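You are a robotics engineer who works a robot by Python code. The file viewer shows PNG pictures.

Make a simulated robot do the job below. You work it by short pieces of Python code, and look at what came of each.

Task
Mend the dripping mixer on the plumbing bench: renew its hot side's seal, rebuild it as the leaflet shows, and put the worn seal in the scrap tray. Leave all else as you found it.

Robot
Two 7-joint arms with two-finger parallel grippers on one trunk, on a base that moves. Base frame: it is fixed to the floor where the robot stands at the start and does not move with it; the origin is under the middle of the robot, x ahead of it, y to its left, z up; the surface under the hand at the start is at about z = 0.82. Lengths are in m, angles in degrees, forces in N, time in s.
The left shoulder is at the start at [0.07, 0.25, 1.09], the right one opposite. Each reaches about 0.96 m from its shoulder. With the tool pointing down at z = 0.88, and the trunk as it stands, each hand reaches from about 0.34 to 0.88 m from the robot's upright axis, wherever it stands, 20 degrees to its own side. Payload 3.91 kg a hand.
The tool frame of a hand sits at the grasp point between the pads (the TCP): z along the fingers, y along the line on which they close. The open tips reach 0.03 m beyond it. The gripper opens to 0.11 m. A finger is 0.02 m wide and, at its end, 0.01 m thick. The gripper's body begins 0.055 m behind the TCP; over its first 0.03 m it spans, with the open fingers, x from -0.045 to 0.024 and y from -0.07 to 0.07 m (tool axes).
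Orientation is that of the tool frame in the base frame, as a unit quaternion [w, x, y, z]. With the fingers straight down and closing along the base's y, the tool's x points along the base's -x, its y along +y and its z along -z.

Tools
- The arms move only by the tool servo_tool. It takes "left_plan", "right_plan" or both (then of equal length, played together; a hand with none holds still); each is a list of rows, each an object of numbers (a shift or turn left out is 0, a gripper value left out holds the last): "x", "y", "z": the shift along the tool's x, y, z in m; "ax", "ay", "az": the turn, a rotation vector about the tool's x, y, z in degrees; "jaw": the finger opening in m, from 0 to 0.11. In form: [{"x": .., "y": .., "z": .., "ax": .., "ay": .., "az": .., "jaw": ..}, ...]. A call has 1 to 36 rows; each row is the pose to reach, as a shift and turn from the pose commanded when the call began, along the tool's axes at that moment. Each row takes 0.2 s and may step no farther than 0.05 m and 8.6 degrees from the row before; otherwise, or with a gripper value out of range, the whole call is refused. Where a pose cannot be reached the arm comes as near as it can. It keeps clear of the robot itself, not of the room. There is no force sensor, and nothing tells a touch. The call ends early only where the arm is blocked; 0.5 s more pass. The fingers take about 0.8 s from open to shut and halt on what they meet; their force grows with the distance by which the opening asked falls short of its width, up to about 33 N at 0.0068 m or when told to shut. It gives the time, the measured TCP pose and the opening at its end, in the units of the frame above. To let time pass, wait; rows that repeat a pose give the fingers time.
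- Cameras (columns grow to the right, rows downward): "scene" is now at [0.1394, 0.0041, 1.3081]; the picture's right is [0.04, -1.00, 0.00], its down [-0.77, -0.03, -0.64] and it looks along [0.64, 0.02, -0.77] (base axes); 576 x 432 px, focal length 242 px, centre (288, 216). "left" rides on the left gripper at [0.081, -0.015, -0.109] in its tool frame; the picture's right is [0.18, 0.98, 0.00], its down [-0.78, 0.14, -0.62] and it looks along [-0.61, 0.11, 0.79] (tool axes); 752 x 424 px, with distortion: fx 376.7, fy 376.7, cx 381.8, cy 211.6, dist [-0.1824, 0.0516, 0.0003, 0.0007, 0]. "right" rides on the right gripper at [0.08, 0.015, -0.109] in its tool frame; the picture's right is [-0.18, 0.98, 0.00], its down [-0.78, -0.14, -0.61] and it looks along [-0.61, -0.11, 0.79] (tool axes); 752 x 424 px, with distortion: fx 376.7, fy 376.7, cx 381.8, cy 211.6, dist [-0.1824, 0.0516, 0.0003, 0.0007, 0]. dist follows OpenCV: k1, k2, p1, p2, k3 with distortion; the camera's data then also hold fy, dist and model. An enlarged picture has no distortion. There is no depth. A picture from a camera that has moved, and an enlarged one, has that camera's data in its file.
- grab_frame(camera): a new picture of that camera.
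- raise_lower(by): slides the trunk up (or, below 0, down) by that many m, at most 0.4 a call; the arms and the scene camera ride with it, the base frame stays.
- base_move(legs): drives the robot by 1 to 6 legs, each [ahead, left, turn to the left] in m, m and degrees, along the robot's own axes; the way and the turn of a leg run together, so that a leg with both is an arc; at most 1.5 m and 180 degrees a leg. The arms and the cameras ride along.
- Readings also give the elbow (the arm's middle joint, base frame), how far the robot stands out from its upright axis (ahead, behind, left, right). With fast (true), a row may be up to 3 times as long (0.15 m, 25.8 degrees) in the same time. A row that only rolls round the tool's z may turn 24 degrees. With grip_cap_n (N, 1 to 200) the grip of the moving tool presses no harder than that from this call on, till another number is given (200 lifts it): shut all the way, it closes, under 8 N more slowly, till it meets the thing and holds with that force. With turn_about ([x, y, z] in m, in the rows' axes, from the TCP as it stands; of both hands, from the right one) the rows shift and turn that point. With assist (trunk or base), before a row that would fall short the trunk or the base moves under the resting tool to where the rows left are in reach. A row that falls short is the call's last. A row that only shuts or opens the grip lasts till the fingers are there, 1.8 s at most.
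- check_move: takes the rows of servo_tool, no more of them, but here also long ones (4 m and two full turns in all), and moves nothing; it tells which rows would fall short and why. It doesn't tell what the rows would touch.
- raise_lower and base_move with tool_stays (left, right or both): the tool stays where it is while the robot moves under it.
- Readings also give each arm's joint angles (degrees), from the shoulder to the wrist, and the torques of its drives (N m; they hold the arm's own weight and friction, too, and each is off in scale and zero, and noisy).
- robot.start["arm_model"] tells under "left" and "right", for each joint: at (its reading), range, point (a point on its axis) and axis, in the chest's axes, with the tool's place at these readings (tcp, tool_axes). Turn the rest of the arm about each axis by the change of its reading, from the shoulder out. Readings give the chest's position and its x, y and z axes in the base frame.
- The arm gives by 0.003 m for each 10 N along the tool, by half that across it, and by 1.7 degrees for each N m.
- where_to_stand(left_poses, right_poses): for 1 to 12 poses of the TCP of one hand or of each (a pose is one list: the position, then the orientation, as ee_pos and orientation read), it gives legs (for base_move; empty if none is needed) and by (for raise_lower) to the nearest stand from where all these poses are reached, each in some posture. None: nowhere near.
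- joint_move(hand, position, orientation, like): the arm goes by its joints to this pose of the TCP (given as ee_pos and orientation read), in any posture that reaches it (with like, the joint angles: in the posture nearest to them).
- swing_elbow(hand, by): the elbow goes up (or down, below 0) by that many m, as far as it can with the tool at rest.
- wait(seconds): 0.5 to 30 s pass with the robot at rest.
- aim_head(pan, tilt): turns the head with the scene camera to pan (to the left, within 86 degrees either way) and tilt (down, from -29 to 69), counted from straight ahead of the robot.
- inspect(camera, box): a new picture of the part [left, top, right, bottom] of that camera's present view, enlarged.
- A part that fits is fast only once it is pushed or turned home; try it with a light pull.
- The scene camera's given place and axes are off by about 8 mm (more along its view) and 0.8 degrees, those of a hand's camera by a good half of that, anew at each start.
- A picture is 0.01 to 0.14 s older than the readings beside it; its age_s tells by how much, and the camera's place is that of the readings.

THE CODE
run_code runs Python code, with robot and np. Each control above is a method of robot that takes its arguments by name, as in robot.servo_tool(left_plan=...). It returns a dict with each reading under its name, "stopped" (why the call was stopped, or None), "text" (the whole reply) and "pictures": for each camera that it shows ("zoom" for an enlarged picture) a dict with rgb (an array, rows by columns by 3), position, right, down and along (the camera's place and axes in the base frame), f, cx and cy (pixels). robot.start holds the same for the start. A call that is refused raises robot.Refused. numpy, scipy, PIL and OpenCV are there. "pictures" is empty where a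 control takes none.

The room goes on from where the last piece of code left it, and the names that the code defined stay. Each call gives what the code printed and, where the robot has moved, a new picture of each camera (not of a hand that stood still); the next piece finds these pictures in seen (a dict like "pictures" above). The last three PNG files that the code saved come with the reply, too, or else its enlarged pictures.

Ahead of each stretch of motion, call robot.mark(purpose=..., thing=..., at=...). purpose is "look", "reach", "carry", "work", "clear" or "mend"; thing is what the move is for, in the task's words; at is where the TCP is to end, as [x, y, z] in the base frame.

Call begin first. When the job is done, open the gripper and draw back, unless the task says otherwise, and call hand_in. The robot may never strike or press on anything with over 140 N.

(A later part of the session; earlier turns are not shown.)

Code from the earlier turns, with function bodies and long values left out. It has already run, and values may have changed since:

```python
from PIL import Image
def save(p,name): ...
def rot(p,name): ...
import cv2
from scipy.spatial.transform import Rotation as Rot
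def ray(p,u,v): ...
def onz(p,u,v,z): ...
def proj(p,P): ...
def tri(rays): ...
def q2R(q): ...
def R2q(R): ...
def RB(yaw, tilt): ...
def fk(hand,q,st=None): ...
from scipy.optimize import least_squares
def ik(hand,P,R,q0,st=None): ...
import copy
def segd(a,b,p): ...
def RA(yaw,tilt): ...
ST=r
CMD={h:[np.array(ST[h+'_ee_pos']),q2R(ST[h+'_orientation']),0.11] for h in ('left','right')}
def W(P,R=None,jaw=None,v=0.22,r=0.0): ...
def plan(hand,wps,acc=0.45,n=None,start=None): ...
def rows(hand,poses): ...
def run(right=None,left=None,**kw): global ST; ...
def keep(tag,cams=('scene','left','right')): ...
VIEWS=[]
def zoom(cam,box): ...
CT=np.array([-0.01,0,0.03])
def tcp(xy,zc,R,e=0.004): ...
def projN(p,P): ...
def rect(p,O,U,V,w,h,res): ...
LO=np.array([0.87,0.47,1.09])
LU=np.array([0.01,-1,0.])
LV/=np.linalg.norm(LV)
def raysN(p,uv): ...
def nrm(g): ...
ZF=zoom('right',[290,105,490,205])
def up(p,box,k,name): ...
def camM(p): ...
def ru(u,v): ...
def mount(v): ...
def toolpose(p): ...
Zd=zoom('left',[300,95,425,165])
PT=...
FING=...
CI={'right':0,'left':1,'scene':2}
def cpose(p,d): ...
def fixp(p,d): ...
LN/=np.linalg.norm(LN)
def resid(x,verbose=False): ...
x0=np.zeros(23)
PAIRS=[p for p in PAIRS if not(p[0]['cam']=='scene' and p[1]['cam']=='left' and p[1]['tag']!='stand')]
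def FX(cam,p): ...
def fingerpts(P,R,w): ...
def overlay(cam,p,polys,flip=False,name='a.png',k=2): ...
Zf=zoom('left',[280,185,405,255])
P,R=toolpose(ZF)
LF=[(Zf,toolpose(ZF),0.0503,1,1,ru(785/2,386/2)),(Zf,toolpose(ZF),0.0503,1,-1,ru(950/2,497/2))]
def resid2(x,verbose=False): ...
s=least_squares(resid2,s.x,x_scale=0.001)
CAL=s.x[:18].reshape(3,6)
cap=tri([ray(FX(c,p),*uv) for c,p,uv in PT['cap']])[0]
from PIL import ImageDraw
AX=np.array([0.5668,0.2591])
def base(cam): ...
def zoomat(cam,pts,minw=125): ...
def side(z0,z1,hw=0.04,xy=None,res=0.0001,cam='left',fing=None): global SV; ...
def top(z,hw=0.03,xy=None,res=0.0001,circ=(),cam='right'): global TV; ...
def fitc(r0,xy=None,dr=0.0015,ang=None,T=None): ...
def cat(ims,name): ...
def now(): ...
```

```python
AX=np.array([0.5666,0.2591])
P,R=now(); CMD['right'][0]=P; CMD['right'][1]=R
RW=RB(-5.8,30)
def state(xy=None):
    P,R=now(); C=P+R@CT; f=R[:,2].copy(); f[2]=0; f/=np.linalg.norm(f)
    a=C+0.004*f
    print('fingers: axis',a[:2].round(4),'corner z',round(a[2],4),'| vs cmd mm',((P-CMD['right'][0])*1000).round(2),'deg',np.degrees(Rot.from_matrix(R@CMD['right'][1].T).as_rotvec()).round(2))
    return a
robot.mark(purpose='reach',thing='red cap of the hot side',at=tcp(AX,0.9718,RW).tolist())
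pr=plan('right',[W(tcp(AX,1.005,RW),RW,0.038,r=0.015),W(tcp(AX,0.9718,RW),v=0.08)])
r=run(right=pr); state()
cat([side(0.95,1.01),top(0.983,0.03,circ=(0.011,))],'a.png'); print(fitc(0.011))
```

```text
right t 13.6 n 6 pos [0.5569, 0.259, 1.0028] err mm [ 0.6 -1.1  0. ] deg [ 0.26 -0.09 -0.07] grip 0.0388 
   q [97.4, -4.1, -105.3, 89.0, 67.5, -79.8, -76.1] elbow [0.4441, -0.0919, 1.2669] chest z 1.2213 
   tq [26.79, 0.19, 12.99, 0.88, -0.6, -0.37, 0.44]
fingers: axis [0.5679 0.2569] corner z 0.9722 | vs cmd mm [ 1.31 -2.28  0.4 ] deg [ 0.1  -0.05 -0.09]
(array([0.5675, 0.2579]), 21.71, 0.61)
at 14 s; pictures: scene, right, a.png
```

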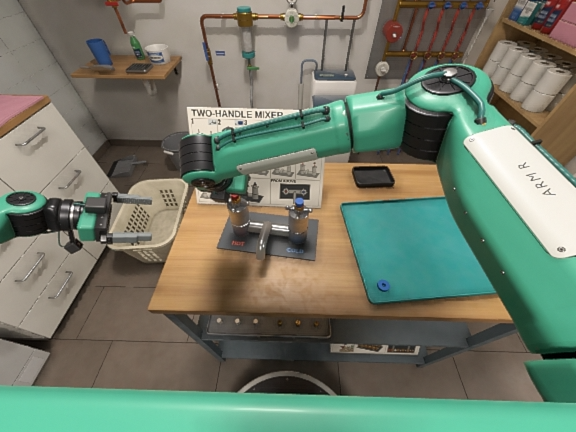

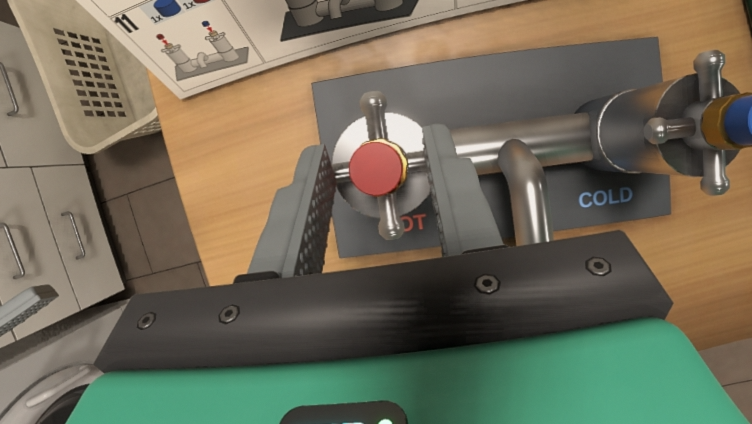

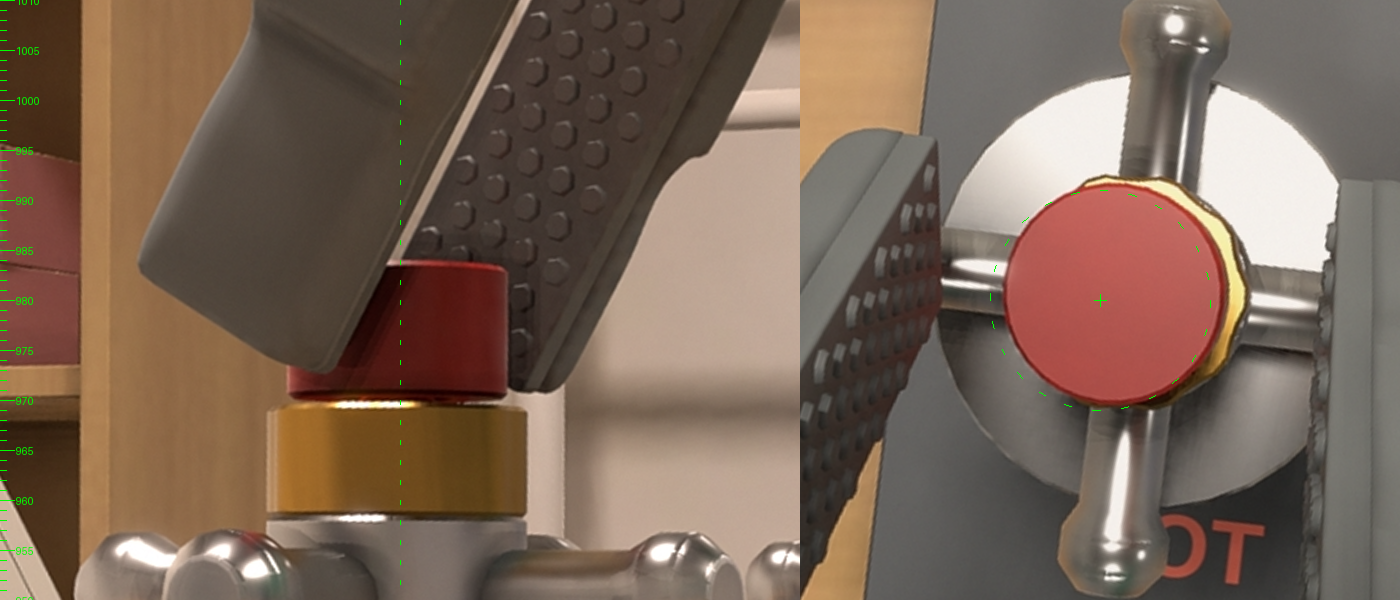

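```python
print(seen['right']['position'],base('right')['position'],seen['right'].keys())
print(base('left')['position'])
def shift(d): return CMD['right'][0]+np.array(d,float)
def grip(d=(0,0,0),cap=15,jaw=0.0):
    P,R,j=CMD['right']; ps=[]
    if np.linalg.norm(d)>0.00025: P=P+np.array(d,float); ps.append((P,R,j))
    ps.append((P,R,jaw))
    return run(right=ps,grip_cap_n=cap)
robot.mark(purpose='work',thing='red cap: pull it off the stem',at=shift([0,0.001,0.02]).tolist())
grip([-0.0003,0.001,0]); a=state()
cat([side(0.95,1.01),top(0.983,0.03,circ=(0.011,))],'a.png'); print(fitc(0.011))
G_cap=copy.deepcopy(CMD['right'])
run(right=plan('right',[W(shift([0,0,0.02]),v=0.04)])); state()
cat([side(0.95,1.01),top(1.003,0.03,circ=(0.011,))],'b.png'); print(fitc(0.011))
```

```text
[0.5712 0.2416 1.1382] [0.5712 0.2416 1.1382] dict_keys(['position', 'right', 'down', 'along', 'f', 'cx', 'cy', 'fy', 'dist', 'model', 'age_s', 'rgb'])
[0.4227 0.5999 0.9515]
right t 15.2 n 2 pos [0.5568, 0.2596, 1.0021] err mm [ 0.8 -1.5 -0.7] deg [-0.16  0.29 -0.18] grip 0.0213 
   q [97.3, -4.6, -105.8, 88.5, 67.8, -79.6, -76.1] elbow [0.4462, -0.0904, 1.2689] chest z 1.2238 
   tq [27.45, 0.35, 13.51, 0.66, -0.56, -0.41, 0.39]
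fingers: axis [0.566  0.2569] corner z 0.9715 | vs cmd mm [-0.22 -2.93 -0.24] deg [-0.31  0.22 -0.15]
(array([0.5658, 0.2572]), 21.83, 0.56)
right t 16.1 n 3 pos [0.557, 0.2607, 1.0219] err mm [ 1.  -0.4 -0.9] deg [-0.16  0.29 -0.18] grip 0.0212 
   q [98.7, -4.2, -104.3, 88.8, 69.3, -80.8, -77.0] elbow [0.441, -0.092, 1.2785] chest z 1.2238 
   tq [26.96, 1.09, 12.78, 0.9, -0.53, -0.53, 0.43]
fingers: axis [0.5685 0.2584] corner z 0.9912 | vs cmd mm [ 2.33 -1.42 -0.53] deg [-0.31  0.29 -0.19]
(array([0.5681, 0.2585]), 21.36, 0.62)
at 16 s; pictures: scene, right, a.png, b.png
```

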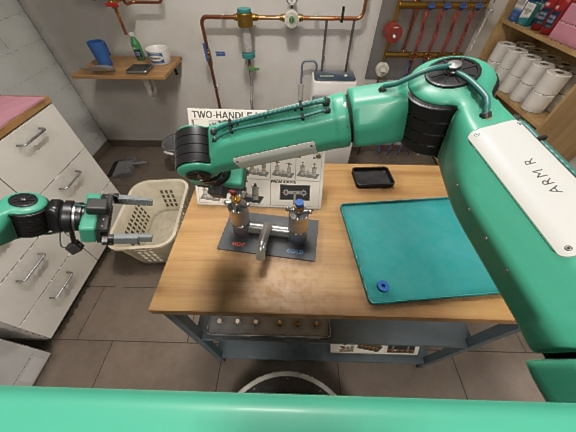

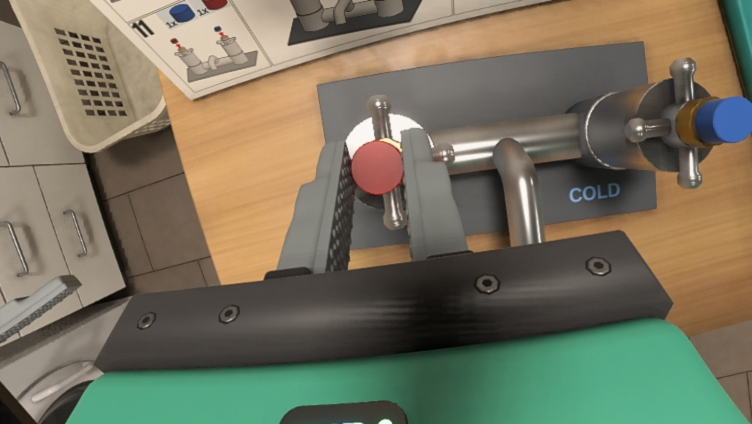

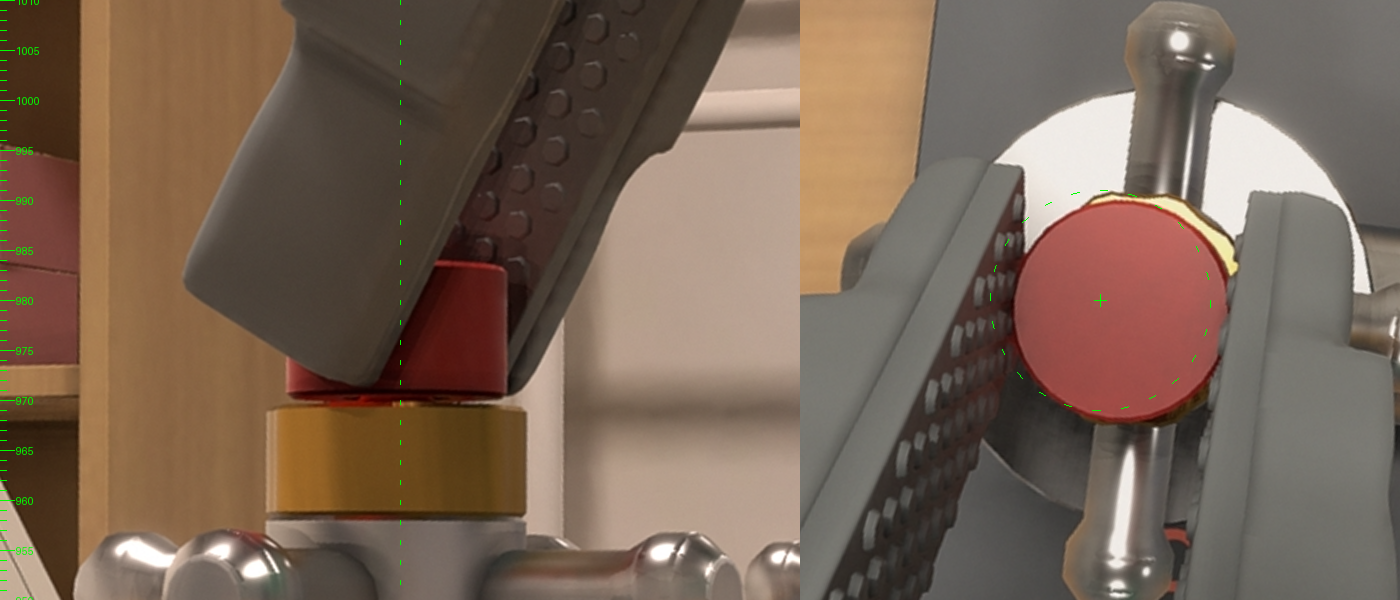

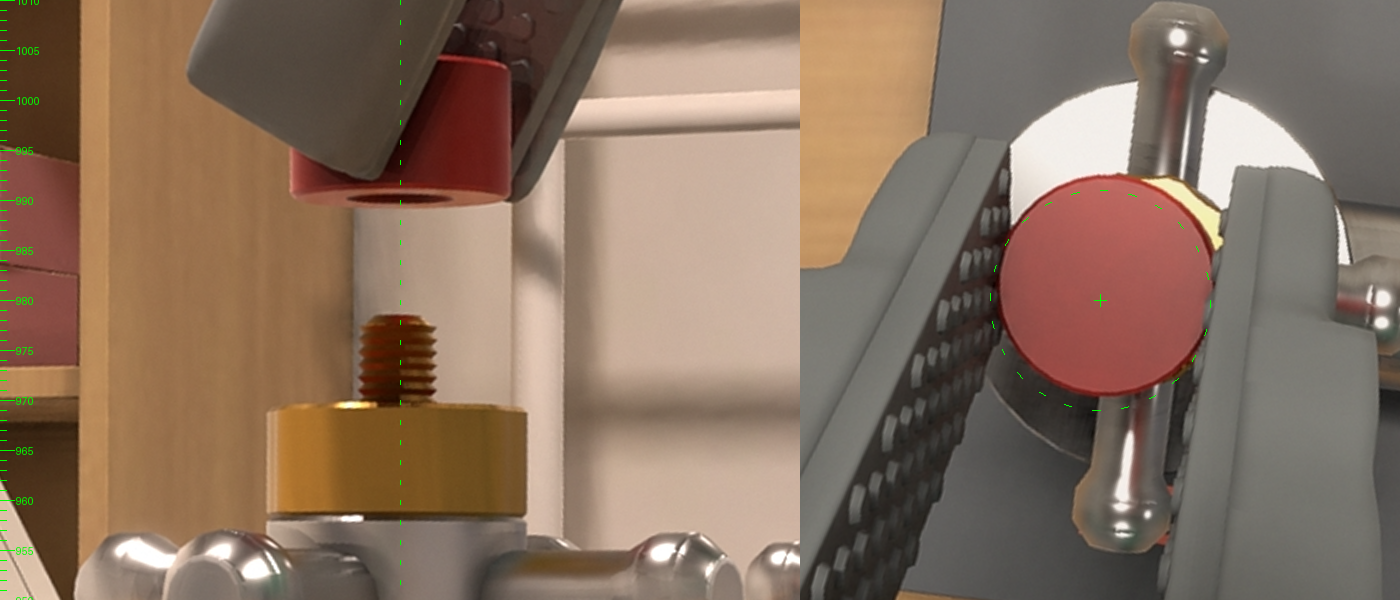

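```python
top(0.942,0.04); print('shroud',fitc(0.0272,dr=0.003,ang=list(range(20,65,2))+list(range(100,130,2))+list(range(215,235,2))))
top(1.0035,0.03); print('cap',fitc(0.011,dr=0.003))
Sc=FX('scene',VIEWS[0]['p'])
for n,(u,v) in dict(seal=(383.5,285),t1=(341,203.5),t2=(472,196),t3=(541,289),t4=(370,302),b1=(352,167),b2=(387,165.5),b3=(395,182),b4=(356,184)).items():
    print(n,onz(Sc,u,v,0.833 if n[0]!='b' else 0.842).round(3))
OB={'cold':[(0.551,0.105,0.029,0.942),(0.551,0.105,0.039,0.958),(0.551,0.105,0.013,0.984)],
    'spout':[(x,0.182+(0.559-x)*0.1,0.014,0.915) for x in np.arange(0.44,0.57,0.01)],
    'hot':[(AX[0],AX[1],0.029,0.942),(AX[0],AX[1],0.039,0.958),(AX[0],AX[1],0.013,0.9695),(AX[0],AX[1],0.004,0.9785)]}
def box(xs,ys,zs,st=0.006):
    g=np.meshgrid(*[np.linspace(a,b,max(2,int((b-a)/st)+1)) for a,b in (xs,ys,zs)]); return np.column_stack([k.ravel() for k in g])
BODY=np.vstack([box((-0.045,0.024),(-0.08,0.08),(-0.085,-0.055),0.008),box((-0.05,0.035),(-0.08,0.08),(-0.13,-0.085),0.012),box((0.06,0.105),(-0.012,0.04),(-0.14,-0.10),0.01),box((-0.055,0.055),(-0.055,0.055),(-0.25,-0.13),0.02)])
FIN=np.vstack([box((-0.01,0.01),(0,0.01),(0.005,0.03),0.003),box((-0.01,0.01),(0,0.018),(-0.055,0.005),0.005)])
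def clear(poses,jaw=None,held=None,skip=()):
    best={}; pr=[tuple(CMD['right'])]+list(poses)
    for a,b in zip(pr[:-1],pr[1:]):
        for t in (0.25,0.5,0.75,1):
            P=a[0]*(1-t)+b[0]*t;R=b[1];j=jaw if jaw is not None else a[2]*(1-t)+b[2]*t
            F=FIN+[0,j/2,0]; X=P+np.vstack([BODY,F,F*[1,-1,1]])@R.T
            for k,cs in OB.items():
                if k in skip: continue
                for x,y,r,zt in cs:
                    d=np.hypot(np.maximum(np.hypot(X[:,0]-x,X[:,1]-y)-r,0),np.maximum(X[:,2]-zt,0)).min()
                    if held and k!='hot':
                        f=R[:,2].copy();f[2]=0;f/=np.linalg.norm(f); c=P+R@CT+0.004*f
                        d=min(d,np.hypot(max(np.hypot(c[0]-x,c[1]-y)-r-held[0],0),max(c[2]-held[1]-zt,0)))
                    best[k]=min(best.get(k,9),d)
    return {k:round(float(v)*1000) for k,v in best.items() if v<0.05}
SPOT=dict(cap=(0.425,-0.20),nut=(0.47,-0.20),handle=(0.58,-0.21),shroud=(0.655,-0.205),ring=(0.515,-0.20),sleeve=(0.635,-0.11),cart=(0.575,-0.112),pink=(0.515,-0.118),white=(0.46,-0.124))
AXC=np.array([0.5663,0.2601])
def to_tray(xy,zclear,zend,xy0=None):
    xy=np.array(xy); xy0=AXC if xy0 is None else xy0; t=(xy0[1]-0.03)/(xy0[1]-xy[1]); mid=xy0+t*(xy-xy0)
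    return [W(tcp(xy0,zclear,RW),RW,v=0.10,r=0.012),W(tcp(mid,zclear,RW),v=0.24,r=0.07),W(tcp(xy,zend+0.05,RW),v=0.24,r=0.035),W(tcp(xy,zend,RW),v=0.10)]
pr=plan('right',to_tray(SPOT['cap'],1.01,0.838)); print(len(pr),clear(pr,0.022,(0.011,0.001)),robot.check_move(right_plan=rows('right',pr))['text'])
```

```text
shroud (array([0.5685, 0.2582]), 54.63, 0.94)
cap (array([0.5683, 0.2584]), 21.64, 0.64)
seal [ 0.392 -0.136  0.833]
t1 [ 0.679 -0.059  0.833]
t2 [ 0.726 -0.518  0.833]
t3 [ 0.391 -0.541  0.833]
t4 [ 0.346 -0.092  0.833]
b1 [ 0.862 -0.12   0.842]
b2 [ 0.874 -0.256  0.842]
b3 [ 0.781 -0.263  0.842]
b4 [ 0.767 -0.121  0.842]
16 {'cold': 26, 'hot': 17} every row is in reach
at 16 s; pictures: scene, 094_zoom.png, 096_zoom.png
```

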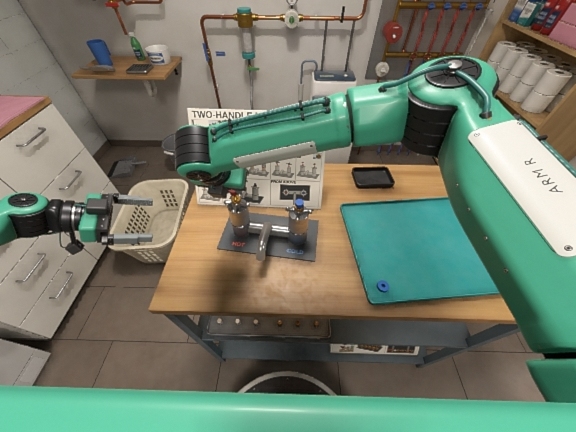

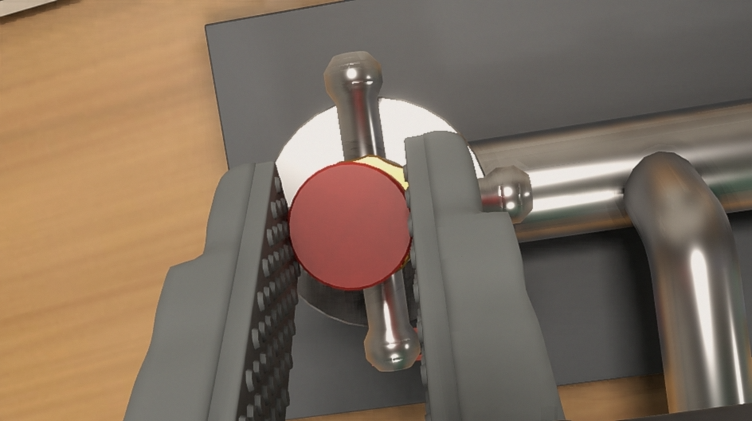

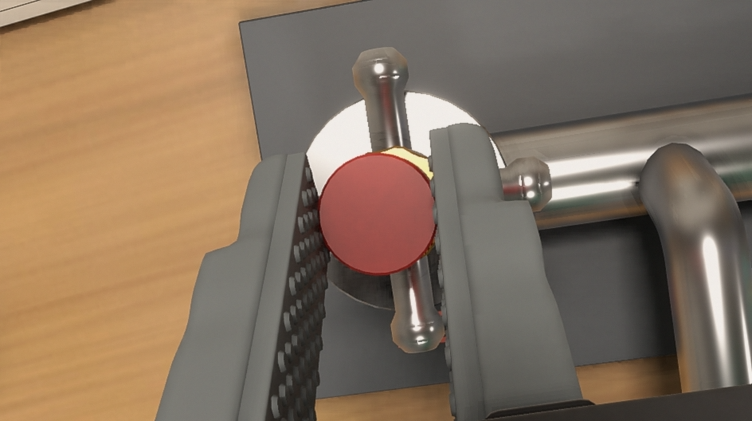

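```python
SPOT=dict(cap=(0.405,-0.215),nut=(0.447,-0.215),ring=(0.49,-0.215),handle=(0.56,-0.22),shroud=(0.638,-0.22),sleeve=(0.615,-0.122),cart=(0.555,-0.125),pink=(0.50,-0.13),white=(0.45,-0.135))
pr=plan('right',to_tray(SPOT['cap'],1.01,0.838)); print(len(pr),clear(pr,0.022,(0.011,0.001))); ck=robot.check_move(right_plan=rows('right',pr))['text']; print(ck)
if 'every row' in ck:
    robot.mark(purpose='carry',thing='red cap to the parts tray',at=tcp(SPOT['cap'],0.824,RW).tolist())
    run(right=pr); state(); keep('tray1')
    cat([side(0.81,0.88,0.06,xy=SPOT['cap'],res=0.0002),top(0.833,0.03,xy=(0.392,-0.136))],'a.png'); print(fitc(0.016,dr=0.004))
    save(zoom('scene',[350,235,446,307]),'b.png')
```

```text
16 {'cold': 28, 'hot': 17}
every row is in reach
right t 20.3 n 16 pos [0.3942, -0.2136, 0.8696] err mm [-0.5  0.4  0.6] deg [-0.09  0.18 -0.04] grip 0.0212 
   q [80.4, 73.2, -120.7, 137.3, 23.7, -63.8, -88.0] elbow [0.181, -0.5185, 1.1929] chest z 1.2244 
   tq [13.23, 1.48, 9.25, 4.76, -0.43, -0.39, 0.5]
fingers: axis [ 0.4055 -0.2158] corner z 0.838 | vs cmd mm [ 0.53 -0.63  0.04] deg [-0.25  0.09  0.03]
(array([ 0.3941, -0.134 ]), 30.47, 0.91)
at 20 s; pictures: scene, right, a.png, b.png
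```

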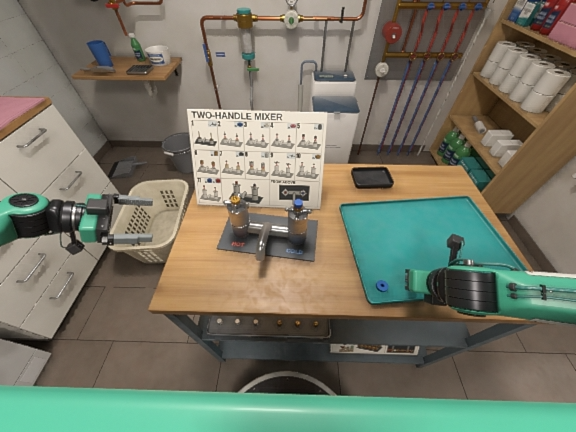

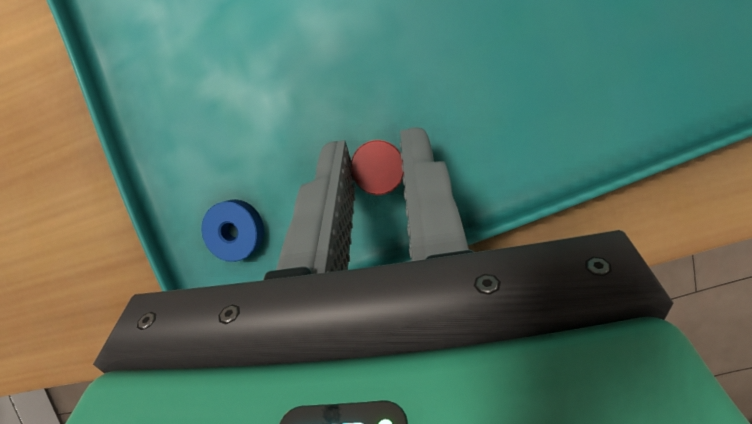

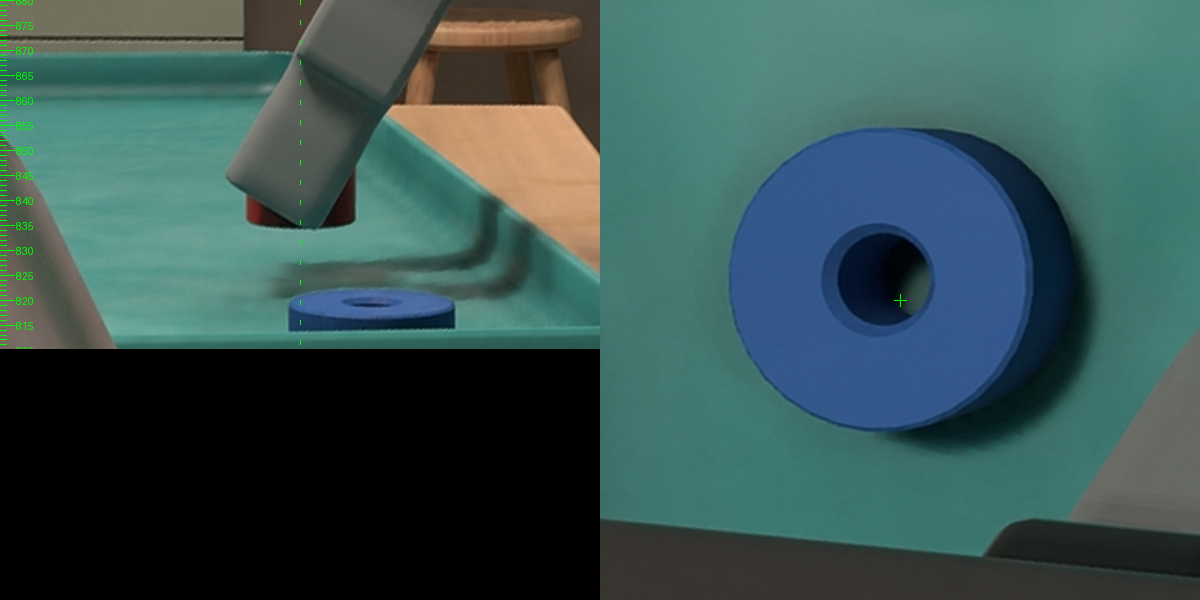

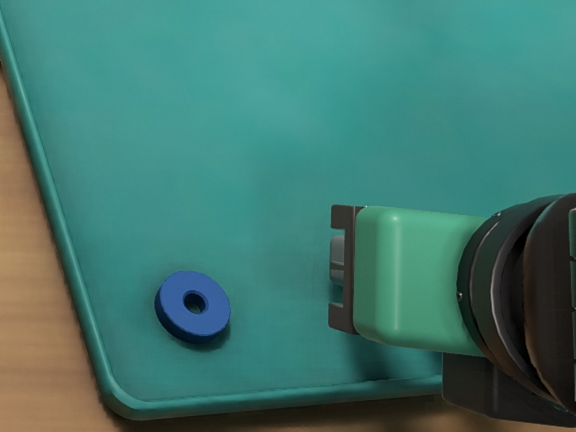

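```python
oL=SV['Z']['position']; X=SV['O']+372*SV['res']*SV['U']+301.5*SV['res']*SV['V']; dL=(X-oL)/np.linalg.norm(X-oL)
oR=TV['Z']['position']; X=TV['O']+279*TV['res']*TV['U']+279*TV['res']*TV['V']; dR=(X-oR)/np.linalg.norm(X-oR)
Zs=FX('scene',zoom('scene',[350,235,446,307])); rs=ray(Zs,194.5,302)
print(oL,oR,tri([(oL,dL),(oR,dR)]),tri([rs,(oR,dR)]),tri([rs,(oL,dL)]))
top(0.835,0.03,xy=(0.394,-0.135)); print(fitc(0.015,ang=range(100,260,3)),fitc(0.0056,dr=0.0005))
cat([side(0.815,0.85,0.03,xy=(0.394,-0.135))],'a.png')
```

```text
[0.4282 0.6056 0.9548] [ 0.4067 -0.2321  1.003 ] (array([ 0.3942, -0.1339,  0.833 ]), [np.float64(0.00010096059535614349), np.float64(0.00010096059535623764)]) (array([ 0.3931, -0.1352,  0.834 ]), [np.float64(0.0012153998267728997), np.float64(0.0012153998267727573)]) (array([ 0.3936, -0.1366,  0.8322]), [np.float64(0.0007056614998454892), np.float64(0.0007056614998455322)])
(array([ 0.3942, -0.1352]), 30.04, 1.0) (array([ 0.3942, -0.1349]), 11.24, 0.92)
at 20 s; pictures: a.png
```

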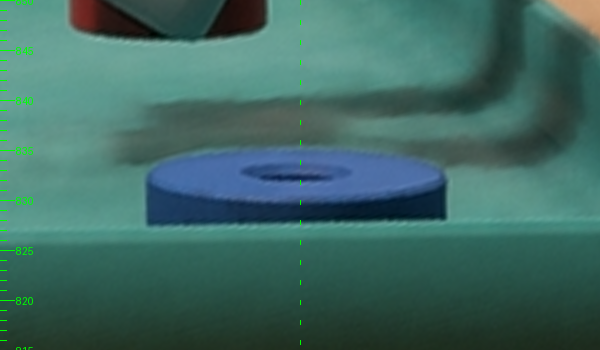

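```python
ZT=0.824
REC={}
def held(z,r,xy,name=None,ang=None,dr=0.002):
    # centre of a part's top face relative to the fingers' grasp axis
    im=top(z,max(0.025,r+0.012),xy=xy); c,d,q=fitc(r,dr=dr,ang=ang); P,R=toolpose(base('right')); f=R[:,2].copy();f[2]=0;f/=np.linalg.norm(f); a=P+R@CT+0.004*f
    print('part-fingers mm',((c-a[:2])*1000).round(2),'dia',d,'q',q,'corner z read',round(a[2],4)); return im,c-a[:2]
pr=plan('right',[W(tcp(SPOT['cap'],0.8255,RW),v=0.04)]); run(right=pr)
i1,_=held(0.837,0.011,SPOT['cap']); s1=side(0.815,0.85,0.03,xy=SPOT['cap'])
robot.mark(purpose='clear',thing='red cap',at=tcp(SPOT['cap'],0.86,RW).tolist())
P,R,j=CMD['right']; run(right=[(P,R,0.04)])
i2,_=held(0.837,0.011,SPOT['cap']); s2=side(0.815,0.85,0.03,xy=SPOT['cap'])
cat([s1,s2],'a.png');cat([i1,i2],'b.png')
REC['cap']=dict(zg=0.9718,zt=0.8255,zb=0.9702,r=0.011,h=0.013)
OB['cap']=[(*SPOT['cap'],0.011,0.837)]; OB['new']=[(0.394,-0.135,0.015,0.834)]
```

```text
right t 21.2 n 3 pos [0.3947, -0.2136, 0.8571] err mm [-0.   0.4  0.6] deg [-0.09  0.07 -0.04] grip 0.0212 
   q [78.7, 72.3, -121.0, 136.0, 21.7, -63.1, -86.7] elbow [0.1828, -0.5177, 1.1883] chest z 1.2244 
   tq [13.54, 1.85, 9.01, 5.26, -0.47, -0.24, 0.44]
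part-fingers mm [-0.1   0.05] dia 21.75 q 0.63 corner z read 0.8254
right t 21.9 n 1 pos [0.3945, -0.214, 0.8569] err mm [-0.2 -0.   0.4] deg [-0.09  0.18 -0.04] grip 0.0401 
   q [78.7, 72.3, -121.0, 136.0, 21.7, -63.0, -86.8] elbow [0.1835, -0.5183, 1.1894] chest z 1.2244 
   tq [12.67, 1.36, 9.05, 4.97, -0.61, -0.41, 0.48]
part-fingers mm [0.11 0.3 ] dia 21.66 q 0.67 corner z read 0.8251
at 22 s; pictures: scene, right, a.png, b.png
```

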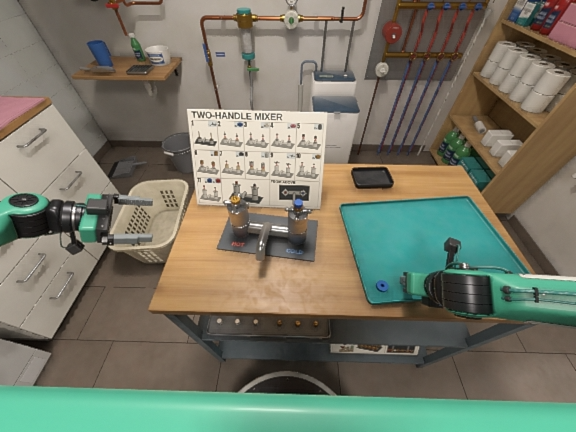

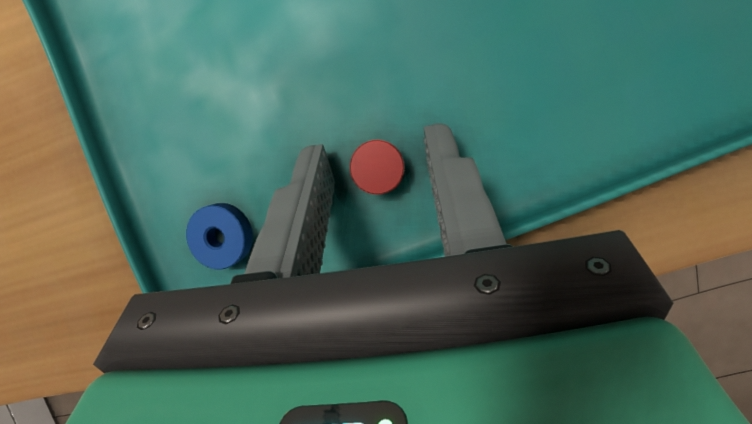

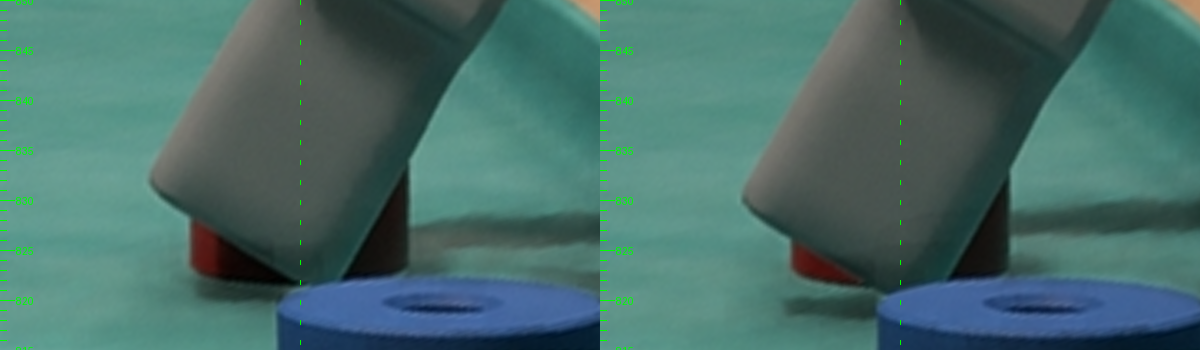

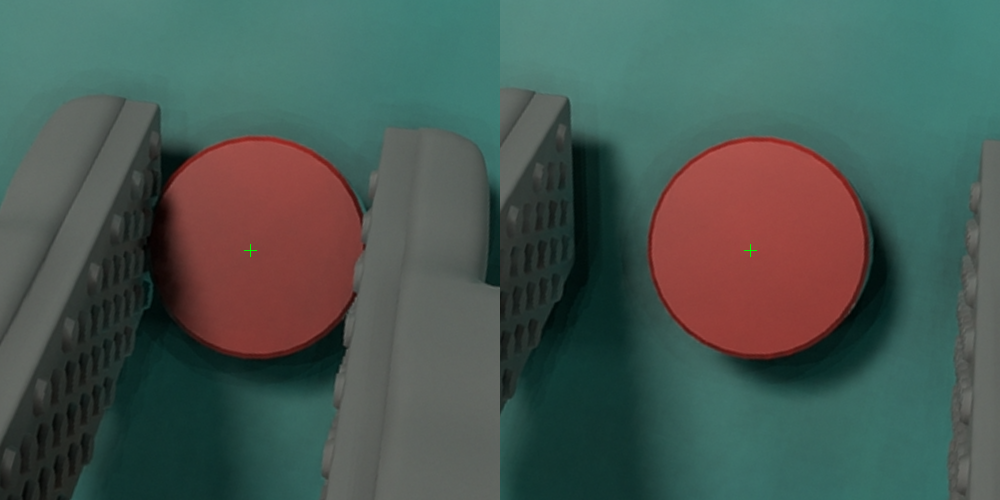

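```python
def cur():
    P,R,j=CMD['right']; f=R[:,2].copy();f[2]=0;f/=np.linalg.norm(f); return P+R@CT+0.004*f
def to_post(zclear,zend,jaw=None,xy1=None,vd=0.10):
    c=cur(); xy=c[:2]; xy1=AXC if xy1 is None else xy1; t=(xy1[1]-0.03)/(xy1[1]-xy[1]); mid=xy1+t*(xy-xy1)
    return [W(tcp(xy,c[2]+0.05,RW),RW,v=0.14,r=0.03),W(tcp(mid,zclear,RW),jaw=jaw,v=0.24,r=0.07),W(tcp(xy1,zclear,RW),v=0.24,r=min(0.02,(zclear-zend)*0.6)),W(tcp(xy1,zend,RW),v=vd)]
pr=plan('right',to_post(1.008,0.9604,0.042)); print(len(pr),clear(pr))
robot.mark(purpose='reach',thing='brass nut',at=tcp(AXC,0.9604,RW).tolist())
run(right=pr)
i1,off=held(0.9692,0.0128,AX); 
cat([side(0.94,1.0),top(0.9692,0.016,res=0.00005)],'a.png')
```

```text
17 {'cold': 31, 'hot': 2, 'cap': 9, 'new': 30}
right t 26.4 n 17 pos [0.5555, 0.2599, 0.991] err mm [-0.5 -1.2 -0.4] deg [-0.07 -0.04 -0.15] grip 0.0411 
   q [89.1, -3.2, -99.5, 88.4, 59.4, -85.5, -78.6] elbow [0.4499, -0.0989, 1.2202] chest z 1.2284 
   tq [27.47, -0.3, 13.28, 2.07, -0.64, -0.42, 0.44]
part-fingers mm [ 0.43 -0.6 ] dia 24.94 q 0.32 corner z read 0.9598
at 26 s; pictures: scene, right, a.png
```

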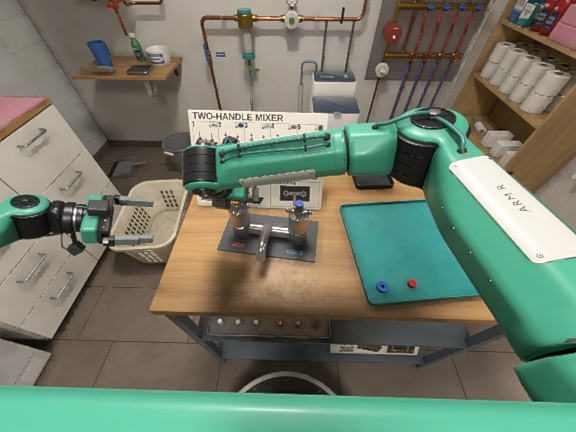

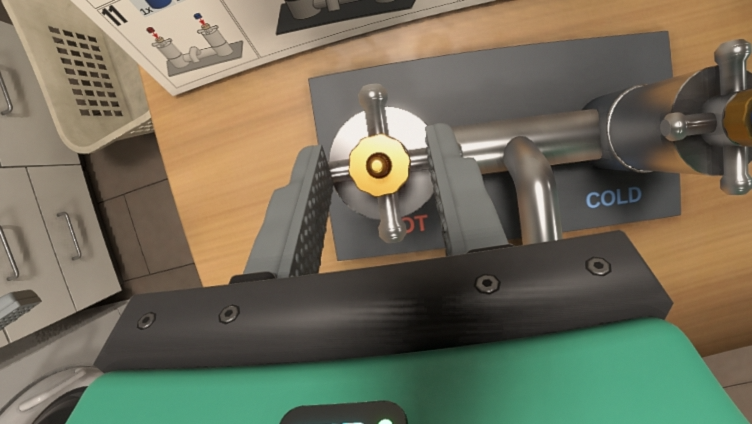

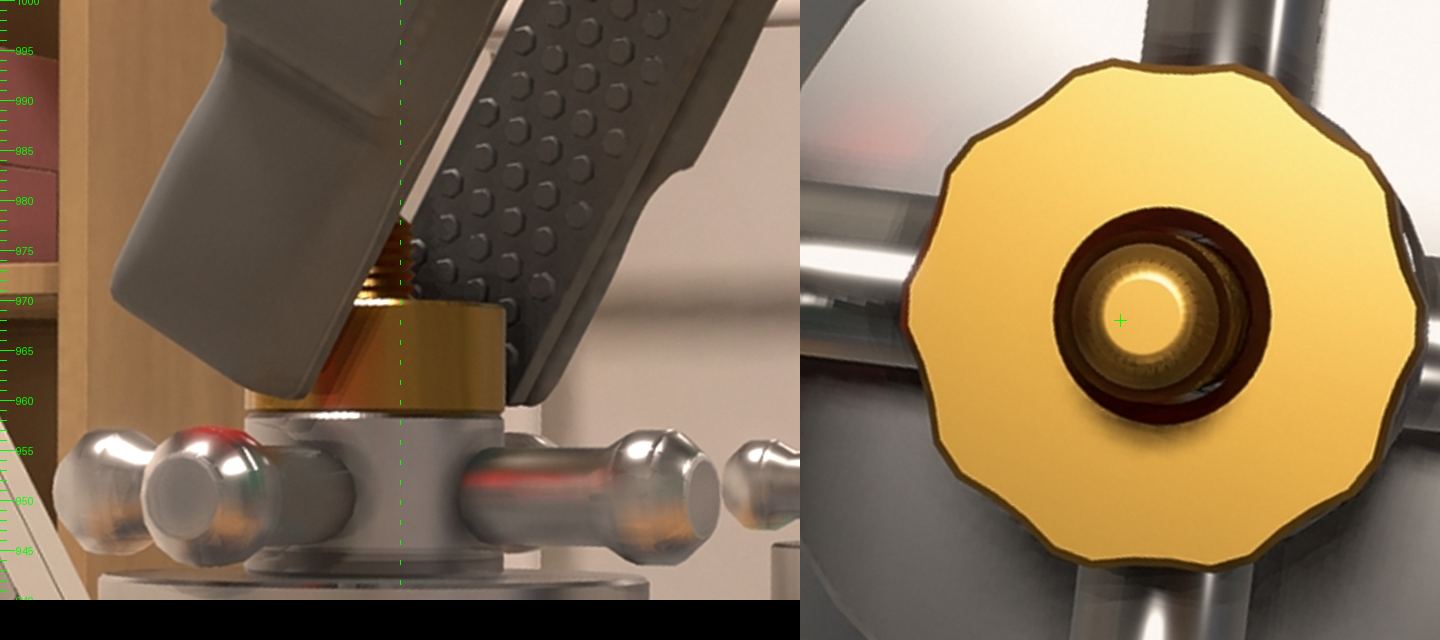

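```python
robot.mark(purpose='work',thing='brass nut: slide it off the stem',at=shift([0,0,0.03]).tolist())
grip([0.0003,-0.0005,0]); G_nut=cur(); print(G_nut)
run(right=plan('right',[W(shift([0,0,0.007]),v=0.03)]))
i1,off=held(0.9762,0.0054,AX,dr=0.001)
cat([side(0.94,1.0),top(0.9762,0.016,res=0.00005)],'a.png')
```

```text
right t 27.8 n 2 pos [0.5563, 0.2605, 0.9915] err mm [-0.  -0.1  0.1] deg [-0.17  0.18 -0.18] grip 0.0248 
   q [89.1, -3.2, -99.4, 88.2, 59.7, -85.6, -78.9] elbow [0.4484, -0.0961, 1.2166] chest z 1.2284 
   tq [27.37, -1.01, 13.47, 1.97, -0.55, -0.33, 0.46]
[0.5666 0.2596 0.9604]
right t 28.7 n 2 pos [0.5581, 0.2596, 0.9963] err mm [ 1.8 -1.  -2.1] deg [-0.26  0.55 -0.21] grip 0.0248 
   q [89.5, -3.1, -99.0, 88.3, 60.2, -86.0, -79.2] elbow [0.4484, -0.0995, 1.2221] chest z 1.2279 
   tq [31.95, -0.55, 17.39, 2.01, -1.77, -0.58, 0.48]
part-fingers mm [-0.96  1.25] dia 9.21 q 0.4 corner z read 0.9645
at 29 s; pictures: scene, right, a.png
```

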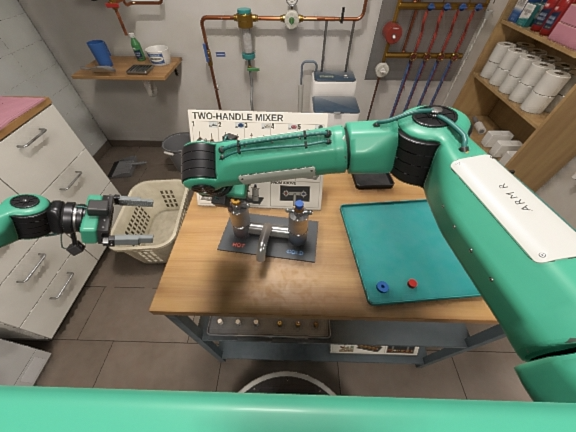

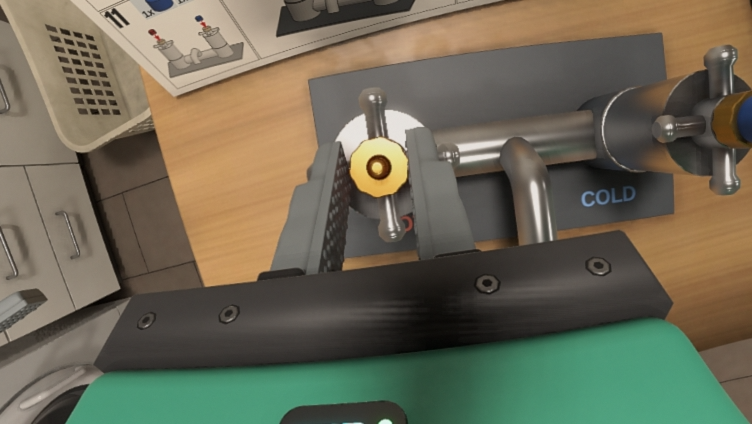

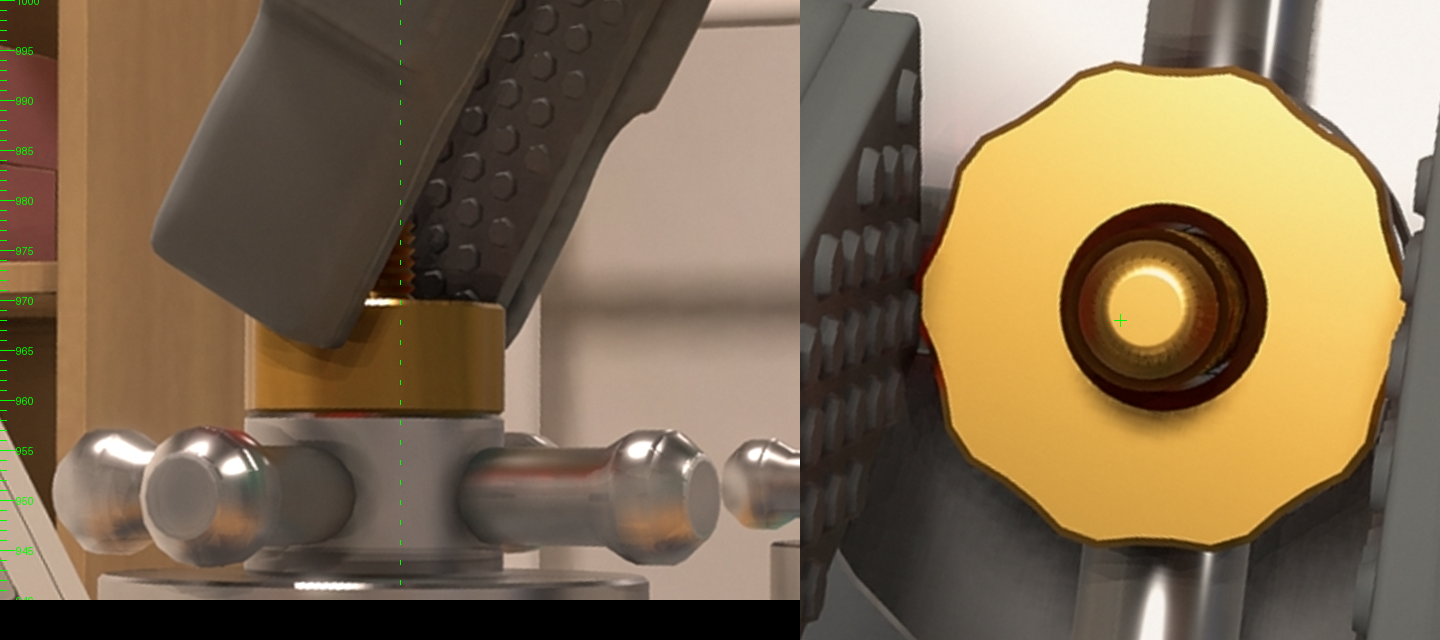

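```python
def RV(az): return RB(az,0)
def roll_rows(total,dz=0.0,step=22.0,jaw=None):
    n=max(2,int(np.ceil(abs(total)/step+1))); w=np.ones(n); w[0]=w[-1]=0.5; s=np.cumsum(w)/w.sum()
    out=[dict(az=float(total*t)) for t in s]
    if dz:
        for o,t in zip(out,s): o['z']=float(-dz*t)
    return out
def roll(total,dz=0.0,step=22.0,**kw):
    # total>0: clockwise from above
    global ST
    r=robot.servo_tool(right_plan=roll_rows(total,dz,step),**kw); ST=r
    P,R,j=CMD['right']; CMD['right']=[P-dz*R[:,2],R@Rot.from_euler('z',total,degrees=True).as_matrix(),j]
    ea=np.degrees(Rot.from_matrix(q2R(r['right_orientation'])@CMD['right'][1].T).as_rotvec())
    if r['stopped']: print('STOPPED',r['text'])
    print('t',r['clock'],'pos',r['right_ee_pos'],'err',((np.array(r['right_ee_pos'])-CMD['right'][0])*1000).round(1),ea.round(2),'grip',r['right_grip_width'],'\n  q',r['right_joint angles'],'tq',r['right_joint torques'])
    return r
AXV=np.array([0.5666,0.2596])
robot.mark(purpose='reach',thing='brass nut: upright grip to unscrew it',at=[*AXV,0.9905])
P,R,j=CMD['right']
st=(P,R,0.044)
pr=[st]+plan('right',[W(tcp(AXV,0.968,RB(-14,15),e=0.007),RB(-14,15)),W([*AXV,0.995],RV(-22))],start=st)
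print(len(pr),clear(pr[1:],0.044)); ck=robot.check_move(right_plan=rows('right',pr))['text']; print(ck)
if 'every row' in ck:
    run(right=pr)
```

```text
8 {'hot': 7}
every row is in reach
right t 31.0 n 8 pos [0.5677, 0.26, 0.9956] err mm [1.1 0.4 0.6] deg [-0.    0.    0.21] grip 0.044 
   q [84.7, -3.4, -88.2, 71.6, 84.1, -90.1, -83.2] elbow [0.4457, -0.0965, 1.1892] chest z 1.2237 
   tq [29.25, -2.15, 13.39, 2.63, 0.05, -0.41, 0.43]
at 31 s; pictures: scene, right
```

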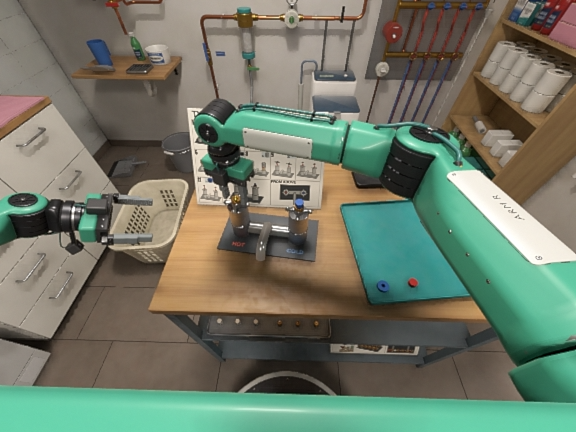

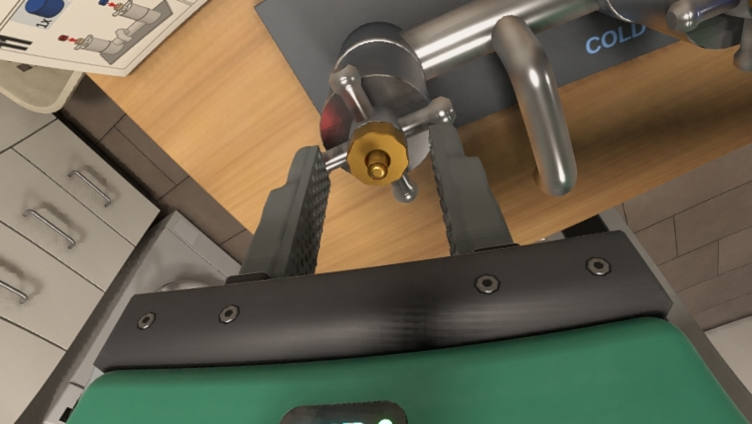

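```python
def centre(z,r=0.0054,dr=0.0012,ang=None):
    im=top(z,0.018,res=0.00005); c,d,q=fitc(r,dr=dr,ang=ang); P,R=toolpose(base('right')); a=P+R[:,2]*(z-P[2])/R[2,2]
    e=np.r_[c-a[:2],0]; print('part-axis mm',(e[:2]*1000).round(2),'tool xy',((R.T@e)[:2]*1000).round(2),'dia',d,q,'tcp z read',round(P[2],4)); return im,e
i1,e1=centre(0.9692,0.0126,0.001)
print(robot.check_move(right_plan=roll_rows(248.7))['text'])
roll(248.7)
i2,e2=centre(0.9692,0.0126,0.001)
cat([i1,i2],'a.png'); cat([side(0.94,1.0)],'b.png')
```

```text
part-axis mm [-0.47  0.3 ] tool xy [-0.55 -0.1 ] dia 25.09 0.3 tcp z read 0.9958
every row is in reach
t 34.1 pos [0.5685, 0.2588, 0.9944] err [ 1.9 -0.8 -0.6] [0.08 0.24 0.05] grip 0.044 
  q [76.6, -4.6, -76.4, 71.2, 72.5, -99.0, 163.5] tq [28.8, -2.77, 11.97, 4.14, -0.08, -0.17, 0.41]
part-axis mm [-0.79 -1.28] tool xy [-1.29 -0.78] dia 25.39 0.33 tcp z read 0.9957
at 34 s; pictures: scene, right, a.png, b.png
```

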